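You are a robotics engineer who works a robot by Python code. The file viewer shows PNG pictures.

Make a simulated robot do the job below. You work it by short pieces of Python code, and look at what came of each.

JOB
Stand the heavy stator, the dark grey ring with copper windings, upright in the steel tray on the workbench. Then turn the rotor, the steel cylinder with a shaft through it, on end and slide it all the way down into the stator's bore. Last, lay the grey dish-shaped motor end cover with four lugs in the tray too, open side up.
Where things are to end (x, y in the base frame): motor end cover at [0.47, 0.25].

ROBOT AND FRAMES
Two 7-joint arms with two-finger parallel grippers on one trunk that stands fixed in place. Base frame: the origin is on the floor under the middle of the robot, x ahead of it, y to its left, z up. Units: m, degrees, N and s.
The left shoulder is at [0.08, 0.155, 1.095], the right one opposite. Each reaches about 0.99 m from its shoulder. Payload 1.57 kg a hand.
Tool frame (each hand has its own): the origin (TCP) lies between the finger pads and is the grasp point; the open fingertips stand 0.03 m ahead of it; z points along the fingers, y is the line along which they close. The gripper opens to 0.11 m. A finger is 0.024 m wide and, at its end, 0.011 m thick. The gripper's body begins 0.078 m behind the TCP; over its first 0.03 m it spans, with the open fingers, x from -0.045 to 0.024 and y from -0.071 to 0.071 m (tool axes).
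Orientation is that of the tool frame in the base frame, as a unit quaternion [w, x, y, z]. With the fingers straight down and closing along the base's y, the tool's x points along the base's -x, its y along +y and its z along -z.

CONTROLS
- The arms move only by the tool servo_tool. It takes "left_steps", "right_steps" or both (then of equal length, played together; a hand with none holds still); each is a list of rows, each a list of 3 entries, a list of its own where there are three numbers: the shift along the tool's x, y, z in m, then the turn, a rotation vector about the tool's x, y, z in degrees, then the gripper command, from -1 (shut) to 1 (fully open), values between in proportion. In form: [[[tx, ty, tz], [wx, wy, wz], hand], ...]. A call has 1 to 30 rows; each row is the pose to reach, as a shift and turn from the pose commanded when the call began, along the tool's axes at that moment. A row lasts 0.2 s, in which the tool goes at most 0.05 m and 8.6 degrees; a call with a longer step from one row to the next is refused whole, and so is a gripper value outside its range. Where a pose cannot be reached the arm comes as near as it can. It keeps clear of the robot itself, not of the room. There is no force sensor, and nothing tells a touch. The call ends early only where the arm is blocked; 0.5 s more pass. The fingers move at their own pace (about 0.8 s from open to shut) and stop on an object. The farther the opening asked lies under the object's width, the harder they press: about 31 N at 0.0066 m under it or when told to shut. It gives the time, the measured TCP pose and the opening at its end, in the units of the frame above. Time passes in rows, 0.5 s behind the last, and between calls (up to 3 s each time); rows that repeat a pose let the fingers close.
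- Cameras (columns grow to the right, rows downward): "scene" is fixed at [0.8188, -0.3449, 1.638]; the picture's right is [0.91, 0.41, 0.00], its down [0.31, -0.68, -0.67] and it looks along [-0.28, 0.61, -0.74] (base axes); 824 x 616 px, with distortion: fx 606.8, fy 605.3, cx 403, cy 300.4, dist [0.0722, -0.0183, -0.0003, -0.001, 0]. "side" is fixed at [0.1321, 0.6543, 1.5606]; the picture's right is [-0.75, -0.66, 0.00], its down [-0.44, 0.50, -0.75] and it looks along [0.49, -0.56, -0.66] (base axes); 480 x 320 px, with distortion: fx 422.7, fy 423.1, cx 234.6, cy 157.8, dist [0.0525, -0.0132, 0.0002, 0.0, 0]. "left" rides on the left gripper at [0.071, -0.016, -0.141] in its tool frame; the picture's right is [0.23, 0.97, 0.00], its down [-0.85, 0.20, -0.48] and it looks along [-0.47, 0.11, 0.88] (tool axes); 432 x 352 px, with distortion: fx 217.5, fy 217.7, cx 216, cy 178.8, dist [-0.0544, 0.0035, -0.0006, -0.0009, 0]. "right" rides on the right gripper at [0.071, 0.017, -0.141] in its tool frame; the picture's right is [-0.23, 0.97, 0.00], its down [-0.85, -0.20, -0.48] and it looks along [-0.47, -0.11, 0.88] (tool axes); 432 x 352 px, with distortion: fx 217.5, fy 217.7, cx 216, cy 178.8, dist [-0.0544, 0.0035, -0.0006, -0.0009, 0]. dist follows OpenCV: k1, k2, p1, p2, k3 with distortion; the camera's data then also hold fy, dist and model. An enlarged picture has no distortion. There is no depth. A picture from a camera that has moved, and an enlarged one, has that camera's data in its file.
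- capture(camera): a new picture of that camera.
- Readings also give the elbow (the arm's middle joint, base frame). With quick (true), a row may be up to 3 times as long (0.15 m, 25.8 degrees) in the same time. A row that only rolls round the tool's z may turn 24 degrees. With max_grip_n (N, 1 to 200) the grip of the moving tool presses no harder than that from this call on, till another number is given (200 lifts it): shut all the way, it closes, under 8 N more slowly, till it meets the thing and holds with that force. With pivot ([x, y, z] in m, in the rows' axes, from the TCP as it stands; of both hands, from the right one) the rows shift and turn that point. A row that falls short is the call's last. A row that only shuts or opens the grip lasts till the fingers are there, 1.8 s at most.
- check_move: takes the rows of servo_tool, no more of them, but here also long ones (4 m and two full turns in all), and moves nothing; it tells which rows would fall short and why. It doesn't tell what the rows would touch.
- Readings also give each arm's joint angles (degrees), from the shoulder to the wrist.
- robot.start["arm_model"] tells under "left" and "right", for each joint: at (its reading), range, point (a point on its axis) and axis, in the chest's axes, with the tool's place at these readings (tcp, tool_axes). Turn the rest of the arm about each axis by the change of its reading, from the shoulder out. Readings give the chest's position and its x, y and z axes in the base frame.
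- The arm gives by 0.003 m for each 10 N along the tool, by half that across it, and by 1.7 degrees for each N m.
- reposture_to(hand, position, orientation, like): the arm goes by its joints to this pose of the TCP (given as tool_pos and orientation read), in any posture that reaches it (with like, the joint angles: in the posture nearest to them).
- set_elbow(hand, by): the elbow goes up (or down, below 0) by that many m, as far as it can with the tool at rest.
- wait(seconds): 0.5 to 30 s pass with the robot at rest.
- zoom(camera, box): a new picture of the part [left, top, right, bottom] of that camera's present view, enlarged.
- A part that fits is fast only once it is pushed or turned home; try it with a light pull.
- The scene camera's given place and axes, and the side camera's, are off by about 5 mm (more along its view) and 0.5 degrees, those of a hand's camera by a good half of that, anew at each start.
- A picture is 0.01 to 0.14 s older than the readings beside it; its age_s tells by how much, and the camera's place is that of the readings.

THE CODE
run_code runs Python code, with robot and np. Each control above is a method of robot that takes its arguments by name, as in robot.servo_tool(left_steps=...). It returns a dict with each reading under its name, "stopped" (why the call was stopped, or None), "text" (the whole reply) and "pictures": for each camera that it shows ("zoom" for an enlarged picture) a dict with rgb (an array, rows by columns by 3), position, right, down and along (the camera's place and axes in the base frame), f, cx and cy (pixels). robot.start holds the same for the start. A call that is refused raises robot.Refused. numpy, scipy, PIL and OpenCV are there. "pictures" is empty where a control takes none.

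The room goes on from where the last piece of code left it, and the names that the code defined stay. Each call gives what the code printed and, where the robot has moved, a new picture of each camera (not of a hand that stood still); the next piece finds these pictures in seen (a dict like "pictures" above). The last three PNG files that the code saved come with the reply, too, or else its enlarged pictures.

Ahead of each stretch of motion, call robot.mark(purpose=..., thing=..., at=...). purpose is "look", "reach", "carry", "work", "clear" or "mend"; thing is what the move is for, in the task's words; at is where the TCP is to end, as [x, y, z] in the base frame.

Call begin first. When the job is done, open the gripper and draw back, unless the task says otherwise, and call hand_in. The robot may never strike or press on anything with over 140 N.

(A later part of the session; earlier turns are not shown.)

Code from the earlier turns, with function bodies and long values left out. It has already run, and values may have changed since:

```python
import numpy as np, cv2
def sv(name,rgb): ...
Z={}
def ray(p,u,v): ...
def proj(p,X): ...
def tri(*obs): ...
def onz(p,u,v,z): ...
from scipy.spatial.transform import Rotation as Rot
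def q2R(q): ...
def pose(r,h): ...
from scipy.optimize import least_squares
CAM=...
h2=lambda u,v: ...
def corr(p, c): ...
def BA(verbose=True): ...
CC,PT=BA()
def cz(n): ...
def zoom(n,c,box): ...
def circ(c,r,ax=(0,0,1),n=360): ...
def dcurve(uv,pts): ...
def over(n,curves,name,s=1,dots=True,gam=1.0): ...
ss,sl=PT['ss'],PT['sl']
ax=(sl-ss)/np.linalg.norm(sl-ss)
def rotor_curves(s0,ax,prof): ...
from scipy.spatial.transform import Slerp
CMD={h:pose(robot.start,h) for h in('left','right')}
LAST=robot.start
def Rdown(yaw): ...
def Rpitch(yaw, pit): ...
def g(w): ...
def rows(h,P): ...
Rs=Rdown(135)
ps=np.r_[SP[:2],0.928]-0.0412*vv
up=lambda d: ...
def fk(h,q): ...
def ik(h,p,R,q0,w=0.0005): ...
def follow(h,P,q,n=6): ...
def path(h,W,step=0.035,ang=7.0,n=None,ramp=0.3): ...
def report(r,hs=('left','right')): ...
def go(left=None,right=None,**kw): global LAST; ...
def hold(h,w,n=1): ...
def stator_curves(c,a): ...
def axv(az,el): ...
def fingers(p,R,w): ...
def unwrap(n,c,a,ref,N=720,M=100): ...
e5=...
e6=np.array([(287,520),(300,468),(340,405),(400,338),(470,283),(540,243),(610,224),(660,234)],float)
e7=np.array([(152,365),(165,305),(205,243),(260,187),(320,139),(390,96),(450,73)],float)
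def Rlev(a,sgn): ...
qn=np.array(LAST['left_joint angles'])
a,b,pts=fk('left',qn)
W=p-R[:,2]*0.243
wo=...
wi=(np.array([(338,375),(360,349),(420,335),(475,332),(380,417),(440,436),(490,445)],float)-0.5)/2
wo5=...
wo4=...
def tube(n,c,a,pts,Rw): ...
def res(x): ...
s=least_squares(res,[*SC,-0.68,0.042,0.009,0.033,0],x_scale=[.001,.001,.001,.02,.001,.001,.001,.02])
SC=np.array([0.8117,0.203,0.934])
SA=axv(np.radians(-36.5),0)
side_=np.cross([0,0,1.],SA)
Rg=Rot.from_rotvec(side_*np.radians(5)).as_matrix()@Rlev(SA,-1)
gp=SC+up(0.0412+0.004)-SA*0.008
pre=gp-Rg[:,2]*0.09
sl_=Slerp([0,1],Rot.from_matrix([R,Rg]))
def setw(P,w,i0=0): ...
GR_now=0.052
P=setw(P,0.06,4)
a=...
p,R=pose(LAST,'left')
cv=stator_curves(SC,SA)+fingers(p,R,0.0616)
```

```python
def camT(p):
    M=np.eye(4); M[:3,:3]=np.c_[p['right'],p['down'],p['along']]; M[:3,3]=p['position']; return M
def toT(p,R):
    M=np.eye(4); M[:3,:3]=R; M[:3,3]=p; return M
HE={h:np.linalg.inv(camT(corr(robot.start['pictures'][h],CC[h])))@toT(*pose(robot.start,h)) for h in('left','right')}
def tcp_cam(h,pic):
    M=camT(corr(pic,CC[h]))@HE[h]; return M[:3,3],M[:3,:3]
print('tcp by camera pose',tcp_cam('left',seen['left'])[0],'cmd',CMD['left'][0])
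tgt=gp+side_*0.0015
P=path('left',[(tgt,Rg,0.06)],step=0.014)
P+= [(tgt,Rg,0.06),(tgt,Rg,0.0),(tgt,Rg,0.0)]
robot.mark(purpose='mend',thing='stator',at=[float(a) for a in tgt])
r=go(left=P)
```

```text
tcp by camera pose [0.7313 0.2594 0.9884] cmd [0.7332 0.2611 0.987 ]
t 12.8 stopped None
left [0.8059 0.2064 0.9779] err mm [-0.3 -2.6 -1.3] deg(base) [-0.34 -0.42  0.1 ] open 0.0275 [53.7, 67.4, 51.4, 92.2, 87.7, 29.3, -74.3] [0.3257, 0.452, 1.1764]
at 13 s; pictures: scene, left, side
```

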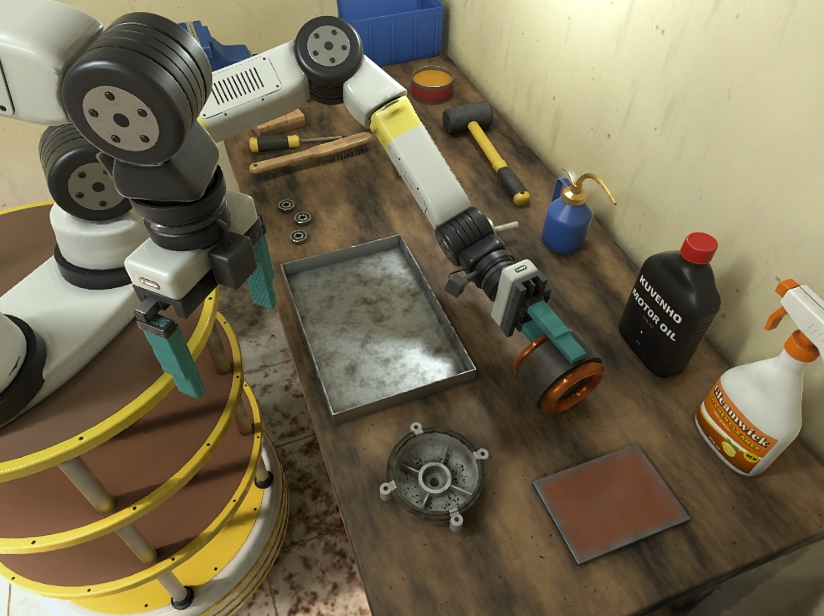

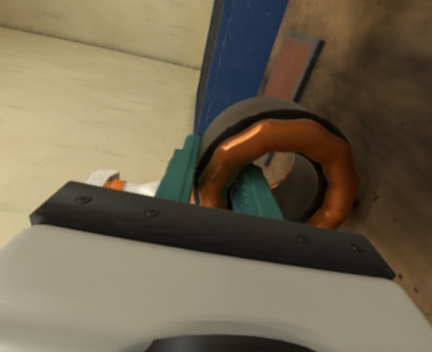

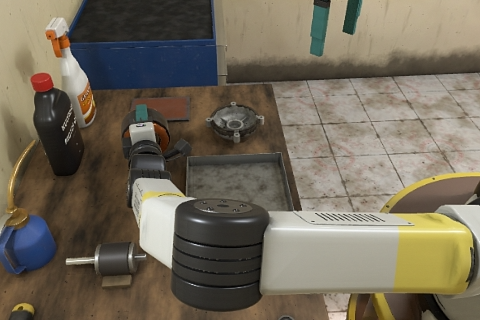

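```python
p,R=CMD['left']
sl_=Slerp([0,1],Rot.from_matrix([R,Rs]))
hov=np.r_[ps[:2],0.975]
P=path('left',[(p+up(0.04)-SA*0.005,sl_(0.06).as_matrix(),0),(np.array([0.70,0.175,1.045]),sl_(0.55).as_matrix(),0),(np.array([0.585,0.134,1.015]),sl_(0.93).as_matrix(),0),(hov,Rs,0)],step=0.02,ang=6.5)
print(len(P),robot.check_move(left_steps=rows('left',P))['text'])
cst=np.array([0,0.0412,0.008])
for a,b,w in P[::2]:
    c=a+b@cst; lo=min(np.vstack([circ(c+b[:,2]*0.025,.055,b[:,2]),circ(c+b[:,2]*0.041,.047,b[:,2]),circ(c-b[:,2]*0.025,.055,b[:,2])])[:,2])
    print(np.round(a,3),np.round(c,3),round(lo,3))
if len(P)<=30:
    robot.mark(purpose='carry',thing='stator',at=[float(a) for a in ps])
    r=go(left=P)
```

```text
27 every row is in reach
[0.806 0.209 0.984] [0.809 0.207 0.943] 0.886
[0.805 0.211 1.006] [0.808 0.211 0.964] 0.906
[0.8   0.212 1.023] [0.803 0.214 0.981] 0.922
[0.786 0.208 1.032] [0.79  0.216 0.991] 0.931
[0.765 0.2   1.038] [0.77  0.215 0.999] 0.939
[0.74  0.19  1.043] [0.747 0.211 1.007] 0.945
[0.714 0.18  1.045] [0.723 0.206 1.013] 0.951
[0.687 0.17  1.044] [0.701 0.199 1.017] 0.956
[0.657 0.159 1.039] [0.675 0.19  1.017] 0.959
[0.625 0.147 1.03 ] [0.647 0.179 1.014] 0.961
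[0.593 0.137 1.019] [0.619 0.167 1.007] 0.959
[0.567 0.129 1.002] [0.594 0.159 0.993] 0.949
[0.549 0.125 0.984] [0.578 0.154 0.976] 0.934
[0.541 0.123 0.975] [0.57  0.152 0.967] 0.926
t 18.9 stopped None
left [0.5404 0.1185 0.9769] err mm [-0.5 -4.4  1.9] deg(base) [-0.57  0.73  0.08] open 0.0279 [1.7, 24.0, 10.5, 112.3, -17.5, 47.1, -24.6] [0.2744, 0.2081, 1.4356]
at 19 s; pictures: scene, left, side
```

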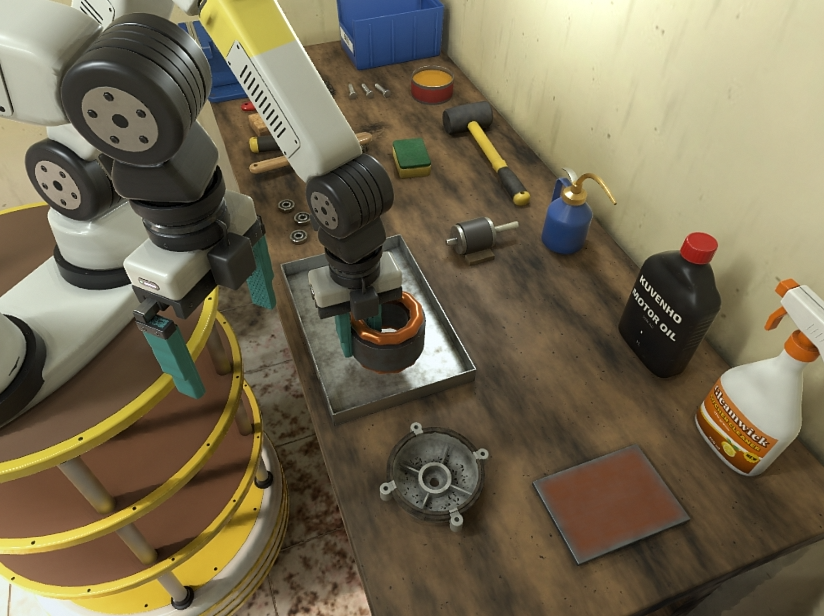

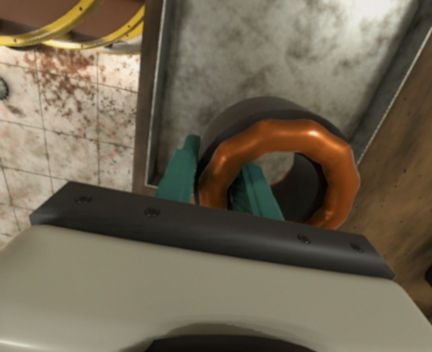

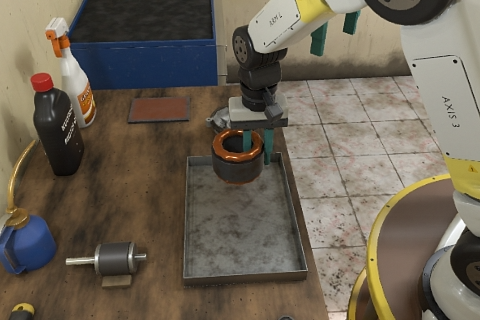

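```python
zoom('o1','scene',[325,280,440,385]); zoom('o2','side',[200,120,280,190]); zoom('o3','left',[185,85,375,240])
p,R=pose(LAST,'left'); print(tcp_cam('left',seen['left'])[0])
c=p+R@cst
cv=stator_curves(c,R[:,2])+fingers(p,R,0.0295)
over('o1',cv,'a.png',gam=.7); over('o2',cv,'b.png',2,gam=.7); over('o3',cv,'c.png',2,gam=.7); print(c)
```

```text
[0.5404 0.1184 0.9771]
[0.5694 0.1476 0.9682]
at 19 s; pictures: a.png, b.png, c.png
```

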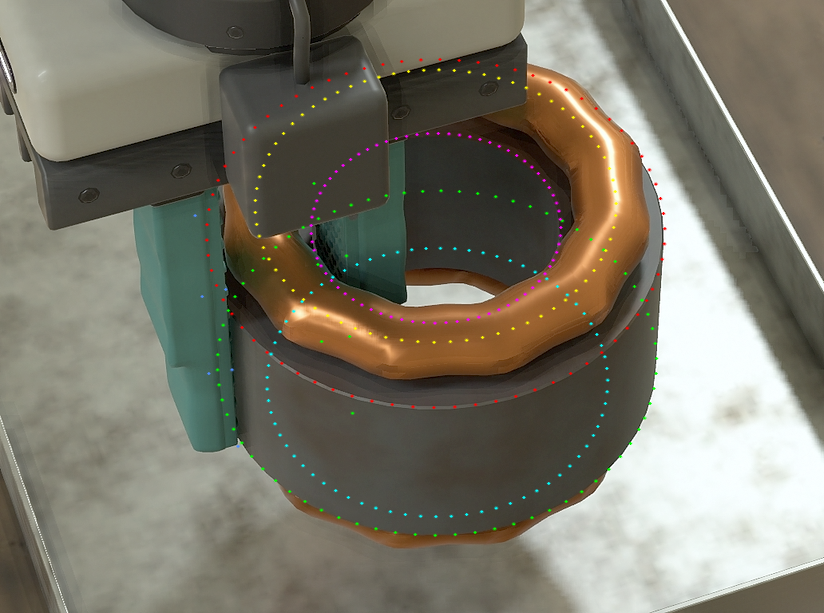

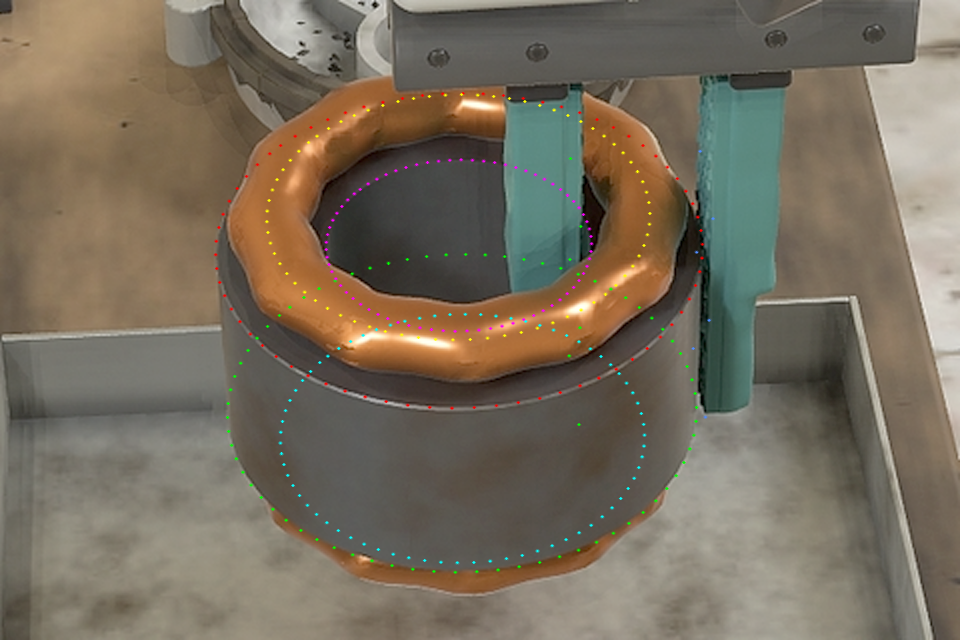

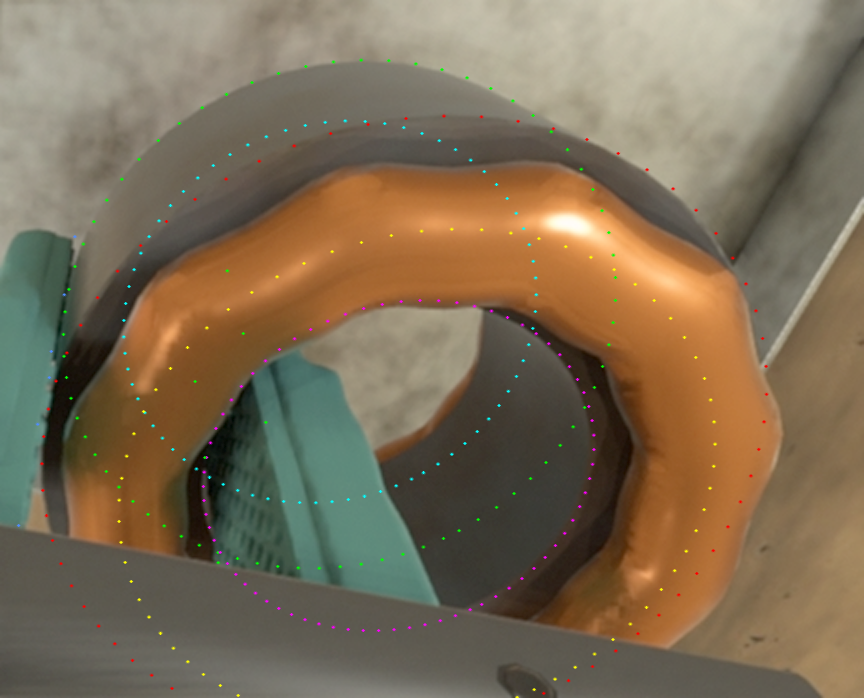

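```python
CMD['left']=(CMD['left'][0]+np.array([-0.0006,-0.003,0.0008]),CMD['left'][1])  # offset of my book-keeping seen in the last three readings
p,R=CMD['left']
tgt=p+np.array([0,0.002,-0.0475])
P=path('left',[(tgt,R,0)],step=0.010,ramp=0.45)
P+=[(tgt,R,0),(tgt,R,0.056),(tgt,R,0.056)]
print([round(a[0][2],4) for a in P])
robot.mark(purpose='carry',thing='stator',at=[float(a) for a in tgt])
r=go(left=P)
```

```text
[np.float64(0.9726), np.float64(0.9656), np.float64(0.9566), np.float64(0.9475), np.float64(0.9385), np.float64(0.9315), np.float64(0.9283), np.float64(0.9283), np.float64(0.9283), np.float64(0.9283)]
t 22.1 stopped None
left [0.5393 0.1206 0.929 ] err mm [-1.  -1.3  0.7] deg(base) [0.24 0.27 0.33] open 0.056 [0.8, 28.5, 8.4, 114.8, -21.1, 40.0, -21.5] [0.3014, 0.2034, 1.4157]
at 22 s; pictures: scene, left, side
```

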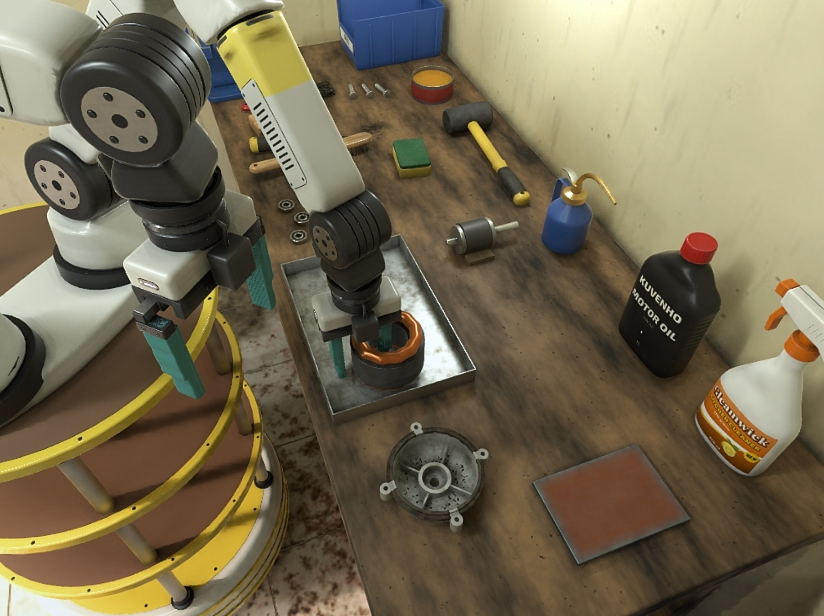

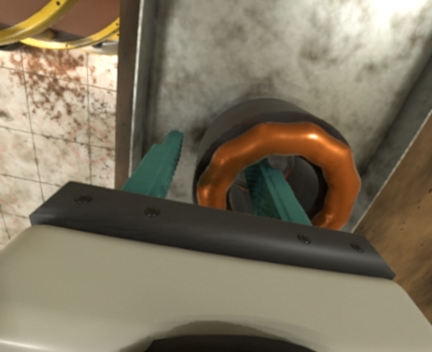

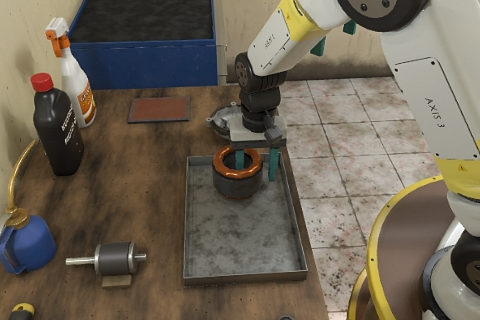

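```python
zoom('oc','scene',[500,150,630,265]); zoom('oc2','side',[0,190,110,290])
gr=ss+ax*0.101; gr[2]=0.9125; Rr_=Rdown(np.degrees(np.arctan2(ax[1],ax[0]))); print(gr)
camp=gr+Rr_@np.array([0.071,-0.016,-0.141]); print(camp)
cv=[circ(camp-up(0.015),0.025),circ(np.r_[camp[:2],0.8786],0.025),circ([0.737,0.537,0.8786],0.037),circ([0.737,0.537,1.0],0.015)]
over('oc',cv,'a.png'); over('oc2',cv,'b.png',2)
zoom('p3','left',[185,85,375,240]); _=zoom('p1','scene',[325,295,440,400])
```

```text
[0.63   0.4882 0.9125]
[0.669  0.5497 1.0535]
at 22 s; pictures: a.png, b.png
```

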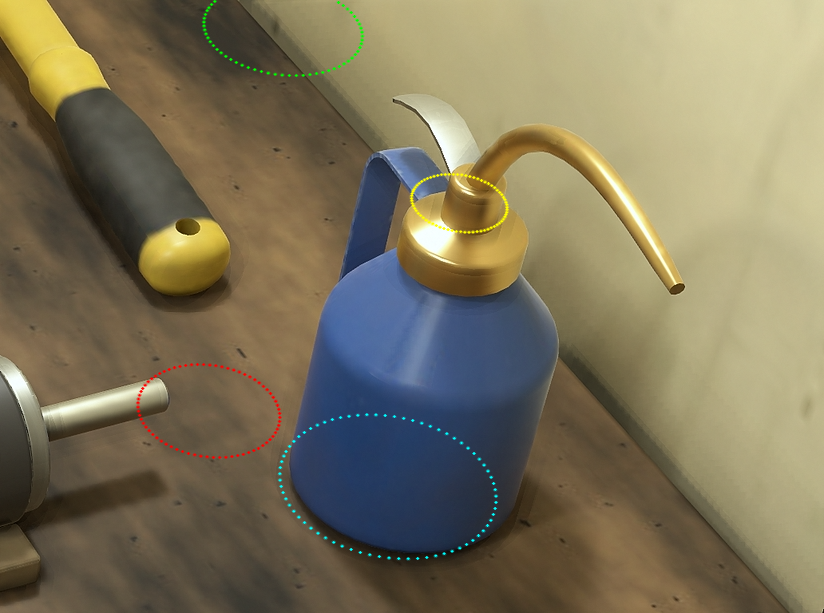

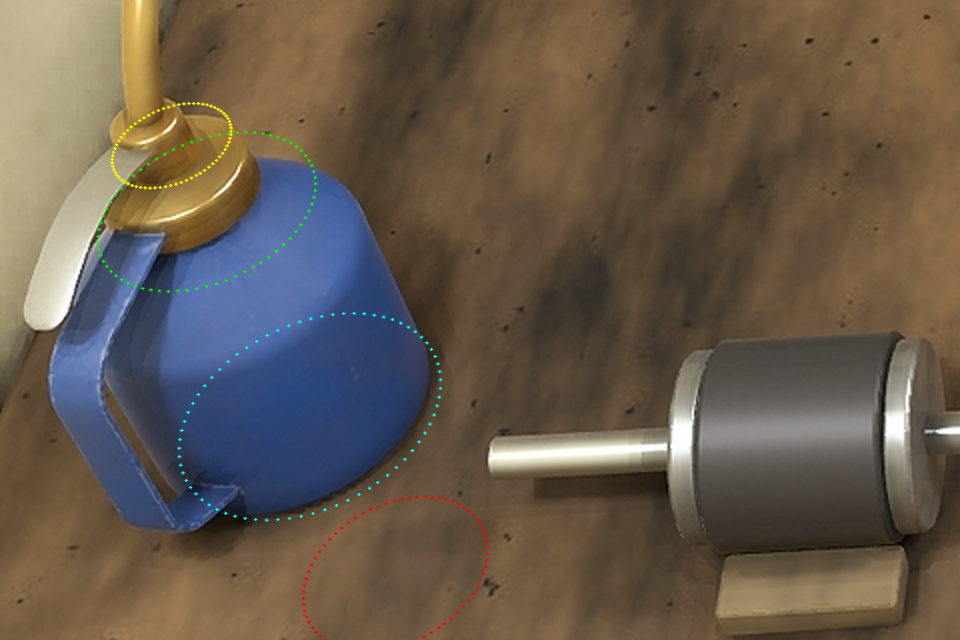

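```python
print('lever tip',tri((cz('oc'),395,99),(cz('oc2'),20,163)))
p,R=CMD['left']
hv=np.r_[gr[:2],0.975]
P=path('left',[(p+up(0.085),R,0.056),(p+np.array([0.012,0.06,0.125]),Rdown(120),0.056),(np.array([0.622,0.455,1.04]),Rdown(52),0.056),(hv,Rr_,0.056)],step=0.03,ang=7.5)
GR_now=0.056; P=setw(P,0.036,9)
print(len(P),robot.check_move(left_steps=rows('left',P))['text']); print(np.array([a[0] for a in P]))
if len(P)<=30:
    robot.mark(purpose='reach',thing='rotor',at=[float(a) for a in gr])
    r=go(left=P)
```

```text
lever tip (array([0.7049, 0.5882, 0.998 ]), [0.0015, 0.0015])
21 every row is in reach
[[0.5403 0.1219 0.9374]
 [0.5403 0.1219 0.9533]
 [0.5403 0.1219 0.9745]
 [0.5403 0.1219 0.9986]
 [0.5407 0.1241 1.0209]
 [0.5452 0.1472 1.0417]
 [0.5515 0.1783 1.0531]
 [0.5576 0.2053 1.0532]
 [0.5647 0.2349 1.0529]
 [0.5726 0.2663 1.0524]
 [0.5809 0.2986 1.0515]
 [0.5894 0.3308 1.0504]
 [0.5977 0.3621 1.0489]
 [0.6055 0.3915 1.0471]
 [0.6125 0.4181 1.0449]
 [0.6185 0.4409 1.0423]
 [0.623  0.4591 1.0382]
 [0.6261 0.472  1.02  ]
 [0.6282 0.4804 0.9987]
 [0.6294 0.4856 0.9831]
 [0.63   0.4882 0.975 ]]
t 27.5 stopped None
left [0.6281 0.4879 0.9771] err mm [-1.9 -0.3  2.1] deg(base) [ 0.15 -0.06  0.32] open 0.0358 [40.7, 42.4, 20.0, 70.5, -23.8, 66.3, -151.7] [0.309, 0.3723, 1.3278]
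at 28 s; pictures: scene, left, side
```

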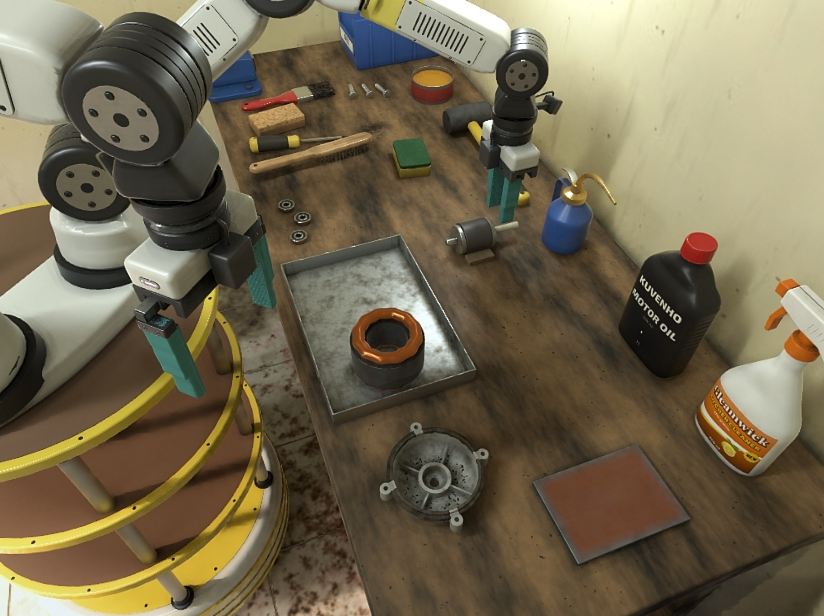

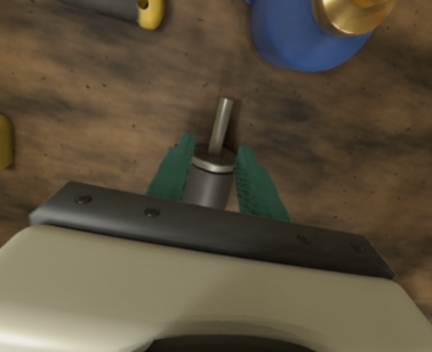

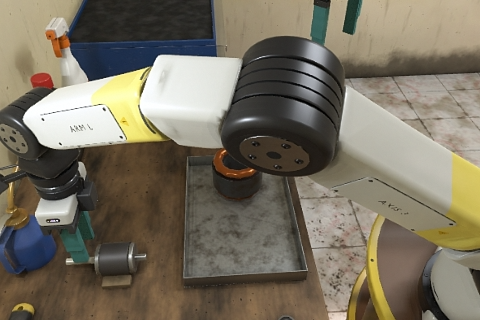

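```python
zoom('q1','scene',[440,165,545,270]); zoom('q2','side',[50,205,155,290]); zoom('q3','left',[165,85,275,215])
prof=[(0.0005,0.006),(0.0185,0.0268),(0.026,0.0268),(0.028,0.029),(0.074,0.029),(0.0845,0.0268),(0.140,0.006)]
p,R=pose(LAST,'left'); print(tcp_cam('left',seen['left'])[0],p)
cv=rotor_curves(ss,ax,prof)+fingers(p,R,0.0376)+fingers(p-up(0.0645),R,0.0376)
over('q1',cv,'a.png',gam=.8); over('q2',cv,'b.png',2,gam=.8); over('q3',cv,'c.png',2,gam=.7)
_=zoom('st1','scene',[335,298,440,398]); _=zoom('st2','side',[205,140,272,205])
```

```text
[0.6255 0.4894 0.9774] [0.6281 0.4879 0.9771]
at 28 s; pictures: a.png, b.png, c.png
```

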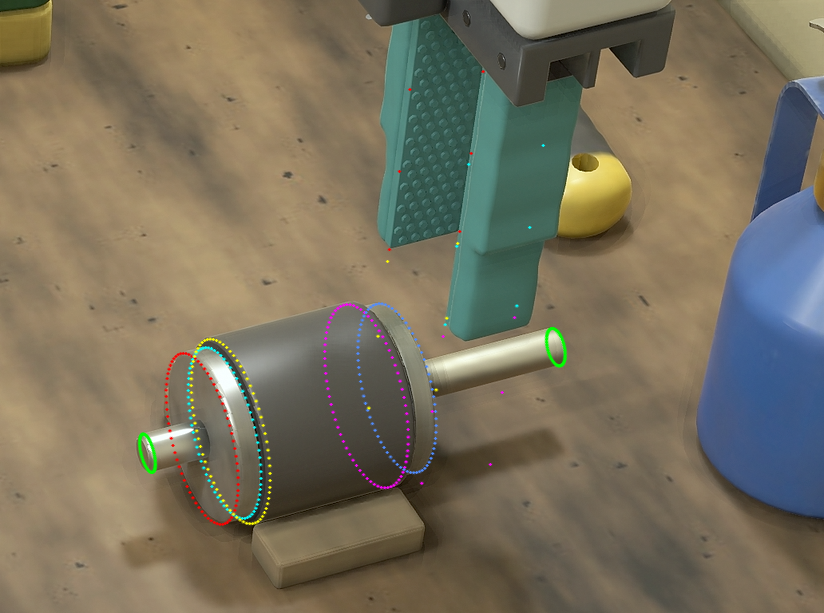

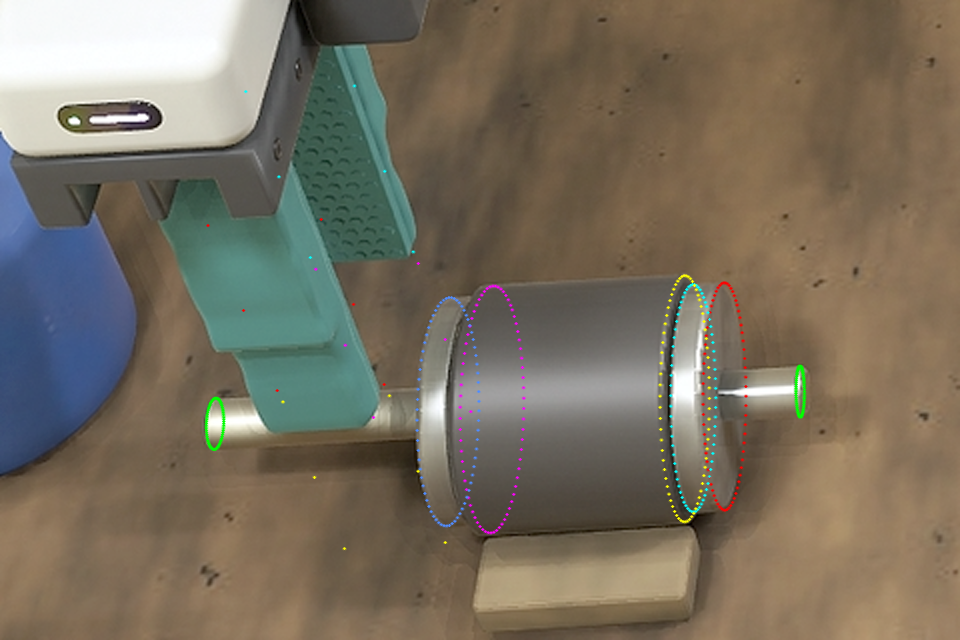

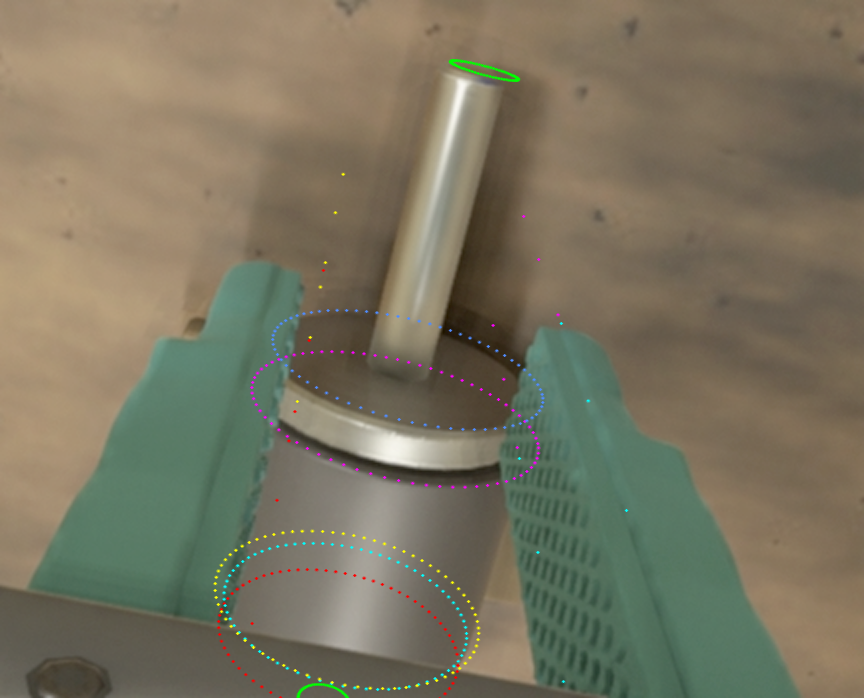

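```python
CMD['left']=(CMD['left'][0]+np.array([-0.0018,0.0003,0.0018]),CMD['left'][1])
p,R=CMD['left']
tgt=np.r_[gr[:2],0.9125]
P=path('left',[(np.r_[tgt[:2],0.958],R,0.036),(tgt,R,0.036)],step=0.013,ramp=0.4)
P+=[(tgt,R,0.036),(tgt,R,0),(tgt,R,0)]
robot.mark(purpose='reach',thing='rotor',at=[float(a) for a in tgt])
r=go(left=P)
zoom('r1','scene',[440,185,545,280]); zoom('r3','left',[140,40,300,215])
p,R=pose(LAST,'left')
cv=rotor_curves(ss,ax,prof)+fingers(p,R,0.0125)
over('r1',cv,'a.png',gam=.8); over('r3',[],'c.png',2,gam=.7)
```

```text
t 30.1 stopped None
left [0.6284 0.4875 0.9117] err mm [-1.6 -0.7 -0.8] deg(base) [0.02 0.26 0.17] open 0.0118 [40.6, 47.0, 18.8, 72.7, -25.4, 59.9, -150.4] [0.3249, 0.3852, 1.3038]
at 30 s; pictures: scene, left, side, a.png, c.png
```

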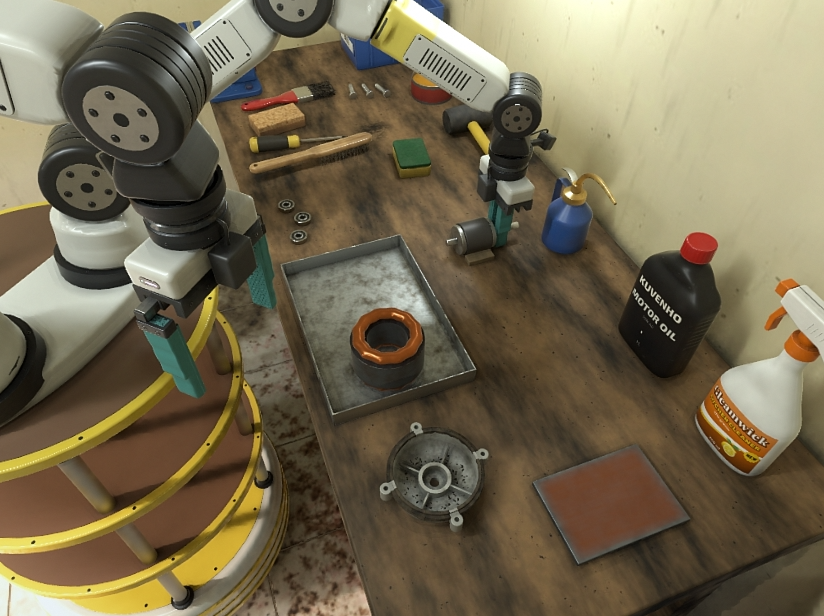

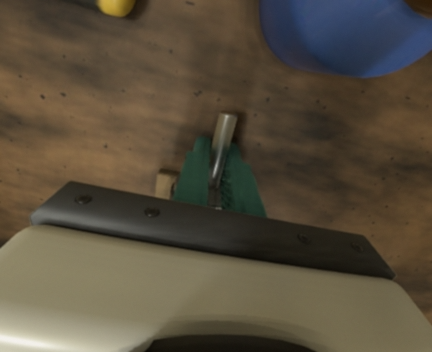

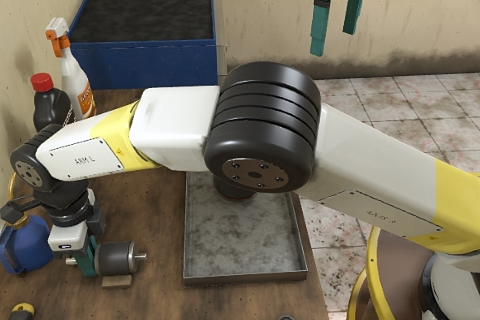

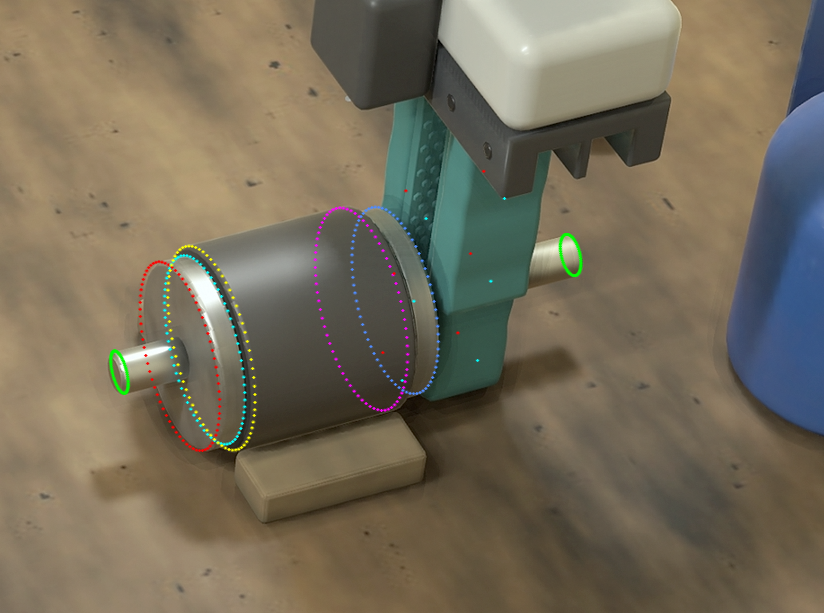

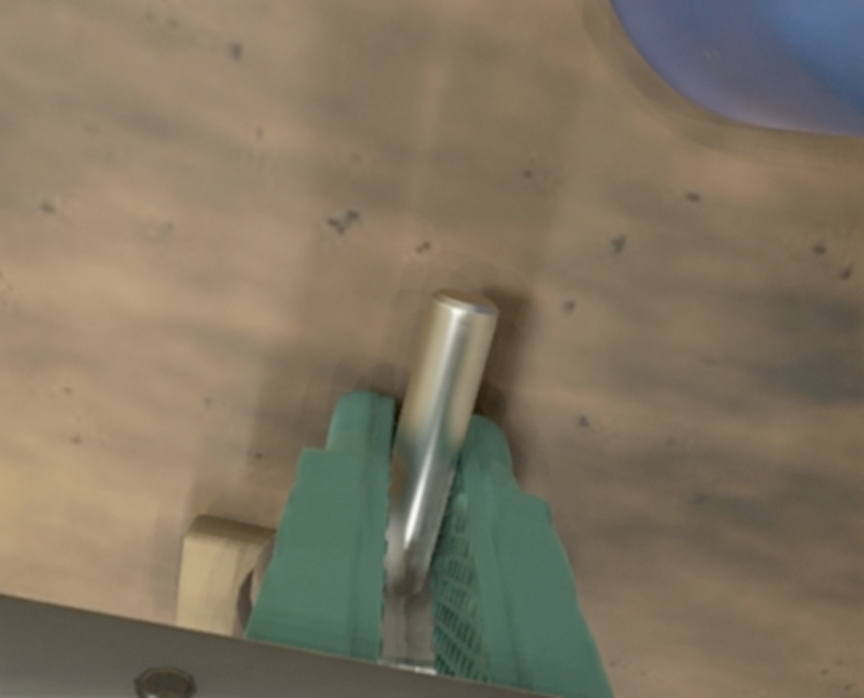

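```python
zoom('st1','scene',[335,298,440,398])
c=np.array([0.569,0.150,0.9215])
def up_curves(c): return [circ(c+up(0.0245),0.055),circ(c-up(0.0245),0.055),circ(c+up(0.0235),0.030),circ(c-up(0.025),0.03),circ(c+up(0.025),0.0325)]
over('st1',up_curves(c),'a.png',gam=.6); over('st2',up_curves(c),'b.png',2,gam=.6)
qn=np.array(LAST['left_joint angles']); p,R=CMD['left']
def turnW(yaw,mid1,mid2):
    return [(p+up(0.055),Rpitch(45,3),0),([0.63,0.43,1.04],Rpitch(*mid1),0),([0.61,0.28,1.09],Rpitch(*mid2),0),([0.569,0.150,1.085],Rpitch(yaw,90),0)]
for yaw,m1,m2 in [(-55,(40,45),(-5,80)),(-55,(25,35),(-25,70)),(-45,(35,45),(-5,80))]:
    P=path('left',turnW(yaw,m1,m2),step=0.03,ang=7.5); print(yaw,m1,m2,len(P))
    if len(P)<=30: print(robot.check_move(left_steps=rows('left',P))['text'])
    q=qn.copy()
    for i,(a,b,w) in enumerate(P):
        q=ik('left',a,b,q,w=0.003)
        if i%3==0 or i==len(P)-1: print('  ',np.round(a,3),np.round(q),np.round(fk('left',q)[2][3],2),np.round(fk('left',q)[2][5],2))
```

```text
-55 (40, 45) (-5, 80) 29
every row is in reach
   [0.63  0.488 0.919] [  40.   47.   19.   71.  -25.   61. -151.] [0.33 0.38 1.3 ] [0.63 0.49 1.16]
   [0.63  0.488 0.963] [  40.   43.   19.   72.  -25.   62. -151.] [0.31 0.37 1.33] [0.62 0.48 1.21]
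   [0.63  0.475 1.004] [  37.   31.   16.   88.  -33.   45. -141.] [0.27 0.34 1.38] [0.58 0.42 1.24]
   [0.63  0.439 1.034] [ 19.  21.  -1. 111. -78.  21. -92.] [0.24 0.27 1.43] [0.51 0.33 1.22]
   [0.628 0.396 1.059] [  30.   16.   14.  126. -141.   29.  -37.] [0.21 0.28 1.45] [0.45 0.29 1.19]
   [0.62  0.339 1.081] [  80.   35.   72.  137. -164.   48.  -49.] [0.15 0.43 1.37] [0.4  0.29 1.16]
   [0.61  0.281 1.09 ] [  90.   71.   92.  140. -164.   45.  -91.] [0.12 0.54 1.17] [0.37 0.3  1.13]
   [0.597 0.228 1.09 ] [  92.   76.   92.  138. -164.   24. -101.] [0.11 0.55 1.13] [0.37 0.32 1.12]
   [0.581 0.181 1.088] [  90.   78.   89.  132. -164.   -0. -105.] [0.12 0.55 1.11] [0.4  0.34 1.1 ]
   [0.571 0.154 1.085] [  87.   78.   87.  128. -164.  -13. -106.] [0.14 0.54 1.11] [0.43 0.35 1.09]
   [0.569 0.15  1.085] [  87.   78.   86.  127. -164.  -15. -106.] [0.14 0.54 1.11] [0.43 0.35 1.08]
-55 (25, 35) (-25, 70) 27
every row is in reach
   [0.63  0.488 0.919] [  40.   47.   19.   71.  -25.   61. -151.] [0.33 0.38 1.3 ] [0.63 0.49 1.16]
   [0.63  0.488 0.963] [  40.   43.   19.   73.  -25.   62. -151.] [0.31 0.37 1.33] [0.62 0.48 1.21]
   [0.63  0.47  1.008] [  40.   31.   20.   88.  -30.   46. -149.] [0.27 0.35 1.38] [0.58 0.43 1.24]
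   [0.63  0.431 1.039] [  37.   20.   15.  108.  -43.   18. -144.] [0.22 0.3  1.43] [0.5  0.37 1.24]
   [0.627 0.39  1.063] [  36.   14.   13.  119.  -52.   -3. -146.] [0.19 0.29 1.45] [0.45 0.36 1.23]
   [0.621 0.341 1.081] [  44.   13.   16.  125.  -67.  -25. -146.] [0.18 0.29 1.45] [0.41 0.37 1.21]
   [0.611 0.285 1.09 ] [  47.   16.   17.  127.  -76.  -44. -150.] [0.18 0.31 1.44] [0.4  0.38 1.18]
   [0.594 0.22  1.089] [  48.   22.   19.  128.  -83.  -59. -156.] [0.21 0.34 1.42] [0.41 0.37 1.13]
   [0.575 0.166 1.087] [  48.   29.   21.  128.  -89.  -68. -160.] [0.24 0.36 1.39] [0.42 0.36 1.1 ]
   [0.569 0.15  1.085] [  47.   31.   22.  127.  -91.  -70. -161.] [0.25 0.36 1.38] [0.43 0.35 1.08]
-45 (35, 45) (-5, 80) 27
every row is in reach
   [0.63  0.488 0.92 ] [  40.   47.   19.   71.  -25.   61. -151.] [0.33 0.38 1.3 ] [0.63 0.49 1.16]
   [0.63  0.488 0.964] [  40.   43.   19.   73.  -25.   62. -151.] [0.31 0.37 1.33] [0.62 0.48 1.21]
   [0.63  0.474 1.005] [  38.   31.   17.   89.  -33.   44. -143.] [0.27 0.34 1.39] [0.58 0.42 1.24]
   [0.63  0.439 1.034] [ 20.  20.  -2. 112. -77.  16. -98.] [0.24 0.27 1.44] [0.5  0.34 1.22]
   [0.628 0.395 1.059] [  40.   17.   23.  126. -149.   27.  -36.] [0.2  0.3  1.44] [0.44 0.31 1.19]
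   [0.619 0.335 1.082] [  85.   42.   79.  136. -164.   46.  -58.] [0.14 0.46 1.34] [0.39 0.3  1.16]
   [0.608 0.272 1.09 ] [  90.   72.   93.  140. -164.   43.  -93.] [0.12 0.54 1.15] [0.37 0.3  1.13]
   [0.591 0.21  1.089] [  91.   80.   92.  139. -164.   23. -103.] [0.11 0.55 1.1 ] [0.37 0.31 1.11]
   [0.574 0.164 1.086] [  89.   82.   90.  136. -164.    6. -107.] [0.12 0.55 1.09] [0.39 0.32 1.09]
   [0.569 0.15  1.085] [  88.   82.   89.  135. -164.    1. -108.] [0.13 0.55 1.08] [0.4  0.32 1.08]
at 30 s; pictures: scene, side, a.png, b.png
```

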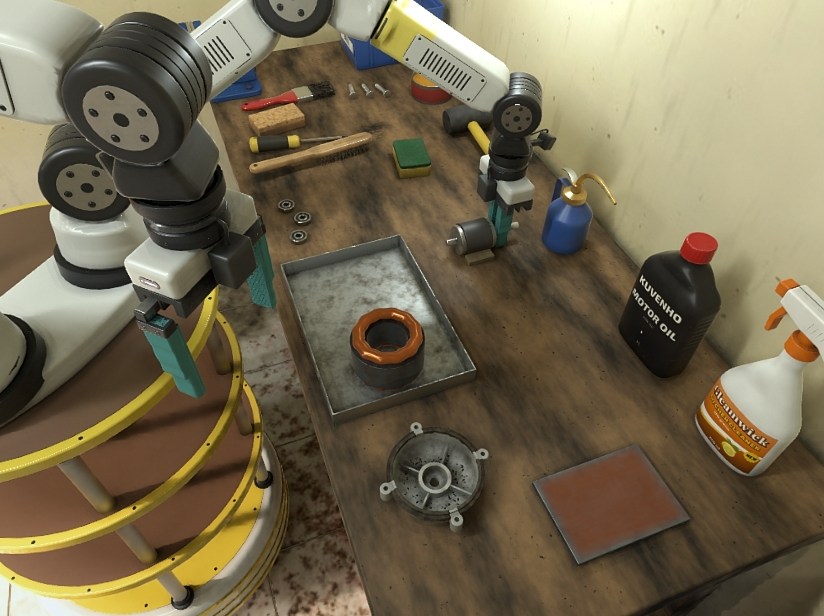

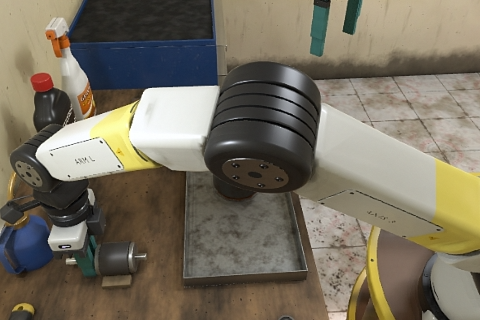

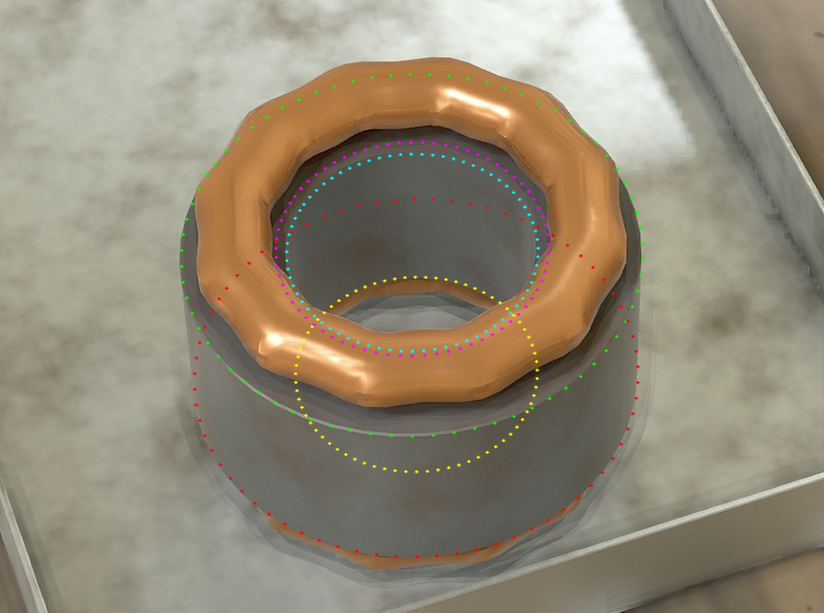

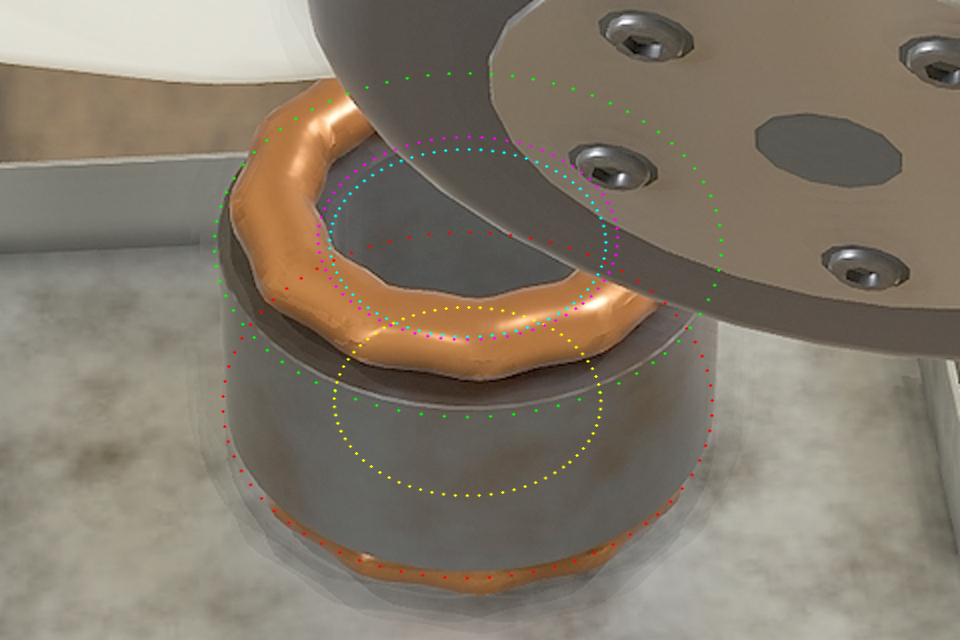

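```python
BORE=np.array([0.5693,0.1492])
YAW=-60; Rins=Rpitch(YAW,90)
hv=np.r_[BORE,1.082]-Rins[:,2]*0.004+np.array([0.001,0.0005,0])
W=[(p+up(0.055),Rpitch(45,3),0),([0.63,0.43,1.04],Rpitch(25,35),0),([0.61,0.28,1.09],Rpitch(-26,71),0),(hv,Rins,0)]
P=path('left',W,step=0.028,ang=7.2); print(len(P))
print(robot.check_move(left_steps=rows('left',P[:-2:2]+[P[-1],(hv-up(0.05),Rins,0),(hv-up(0.10),Rins,0)]))['text'])
ck=robot.check_move(left_steps=rows('left',P))['text']; print(ck)
if 'every row' in ck:
    robot.mark(purpose='carry',thing='rotor',at=[float(a) for a in hv])
    r=go(left=P)
```

```text
27
every row is in reach
every row is in reach
t 35.9 stopped None
left [0.5699 0.1513 1.0822] err mm [ 1.6 -1.9  0.2] deg(base) [-0.05  0.4   0.2 ] open 0.0117 [37.9, 30.9, 10.3, 123.8, -94.5, -77.4, -158.3] [0.2693, 0.3436, 1.3863]
at 36 s; pictures: scene, left, side
```

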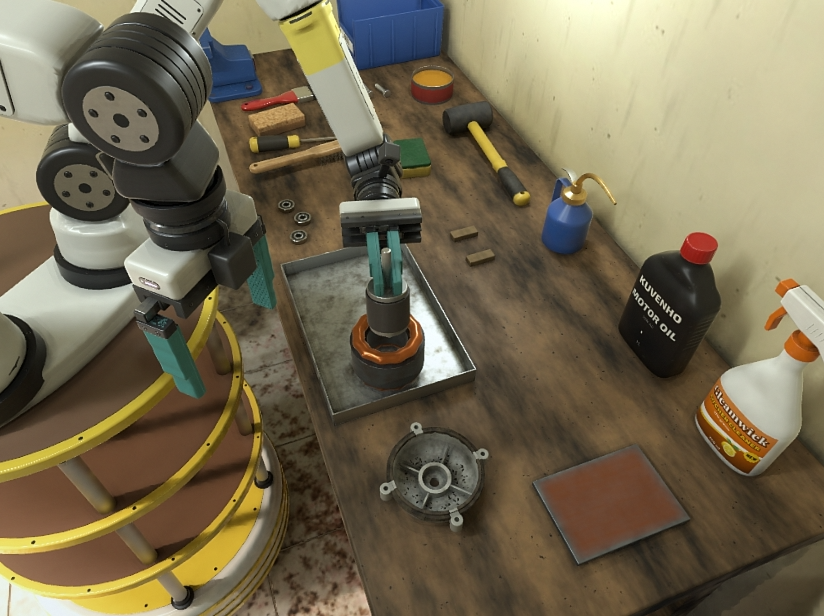

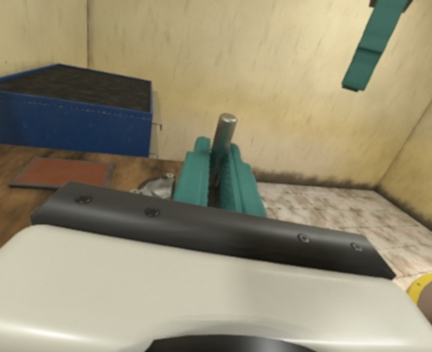

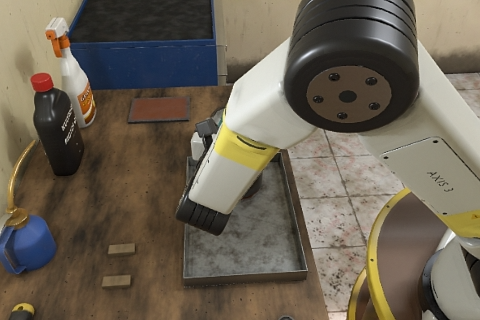

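```python
zoom('i1','scene',[335,240,440,395])
rp=robot.capture(camera='right')['pictures']['right']; Z['rr']=rp; CAM['rr']='right'
print(proj(cz('rr'),[[*BORE,0.96],[*BORE,1.1],[*BORE,0.88]]))
zoom('i3','left',[140,40,300,215])
p,R=pose(LAST,'left')
s0=p+R@np.array([-0.0995,0,0.004]); print(s0)
cS=np.r_[BORE,0.9223]
cv=rotor_curves(s0,R[:,0],prof)+up_curves(cS)
over('i1',cv,'a.png',gam=.7); over('rr',cv,'b.png',2); 
a_=cv2.resize(Z['i3']['rgb'],None,fx=2,fy=2,interpolation=cv2.INTER_CUBIC); b_=cv2.resize(Z['r3']['rgb'],None,fx=2,fy=2,interpolation=cv2.INTER_CUBIC)
sv('c.png',np.hstack([b_[250:650,300:600],a_[250:650,300:600]]))
```

```text
[[351.7859 119.7181]
 [416.0139 148.3839]
 [330.4183 110.5   ]]
[0.5712 0.1478 0.9827]
at 36 s; pictures: a.png, b.png, c.png
```

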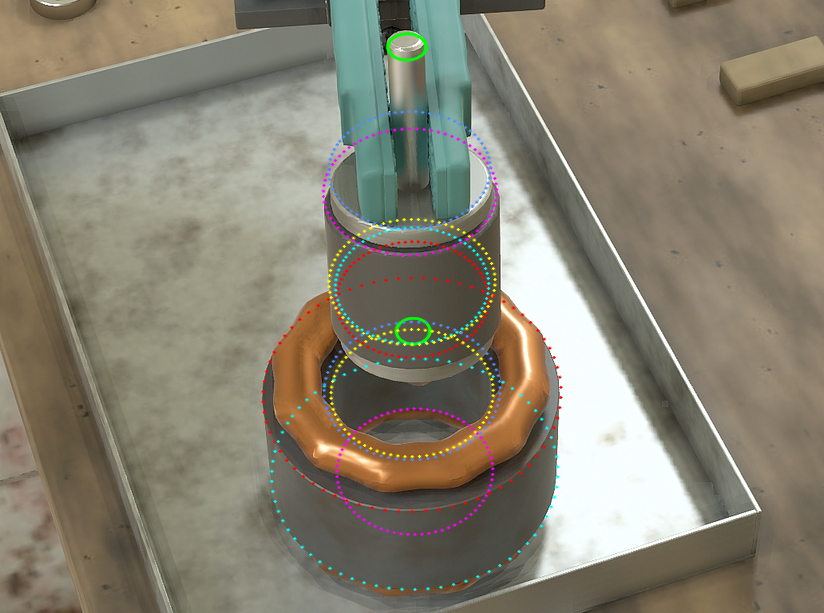

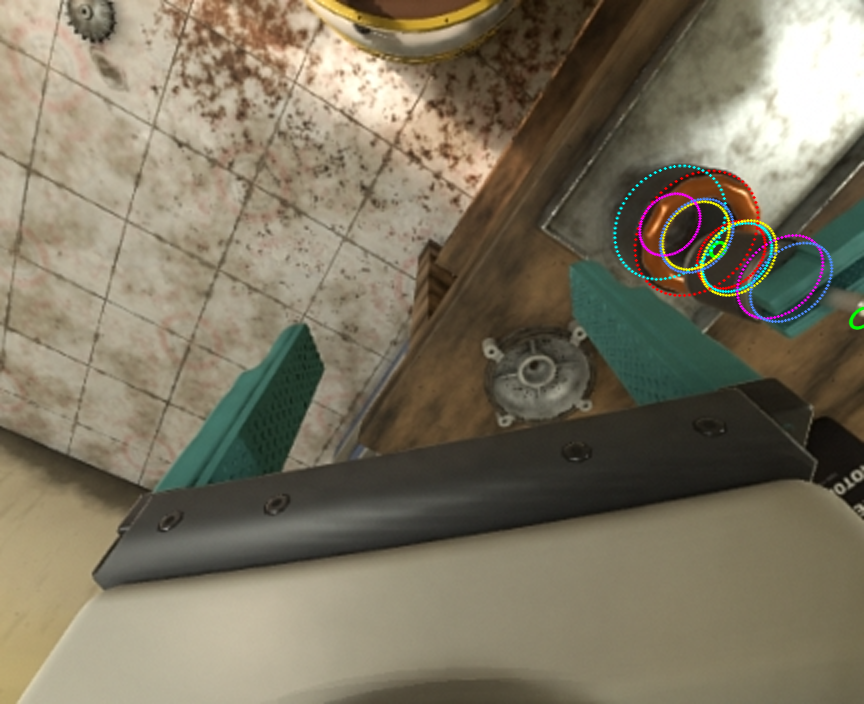

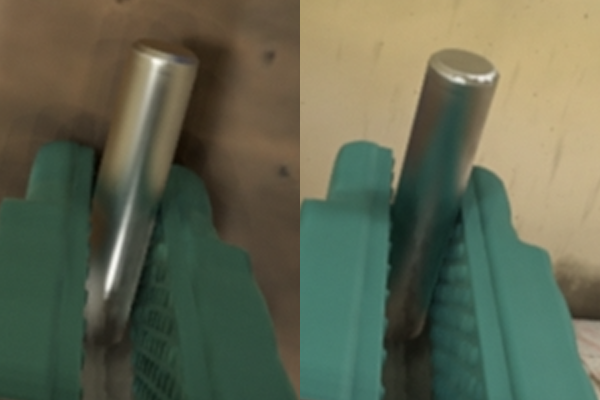

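```python
zoom('j1','scene',[340,243,440,345]); zoom('j2','right',[300,72,432,175]); zoom('j3','right',[340,105,432,175])
over('j1',[],'a.png',gam=.65); over('j2',[],'b.png',2,gam=.65); over('j3',[],'c.png',2,gam=.65)
```

```text
at 36 s; pictures: a.png, b.png, c.png
```

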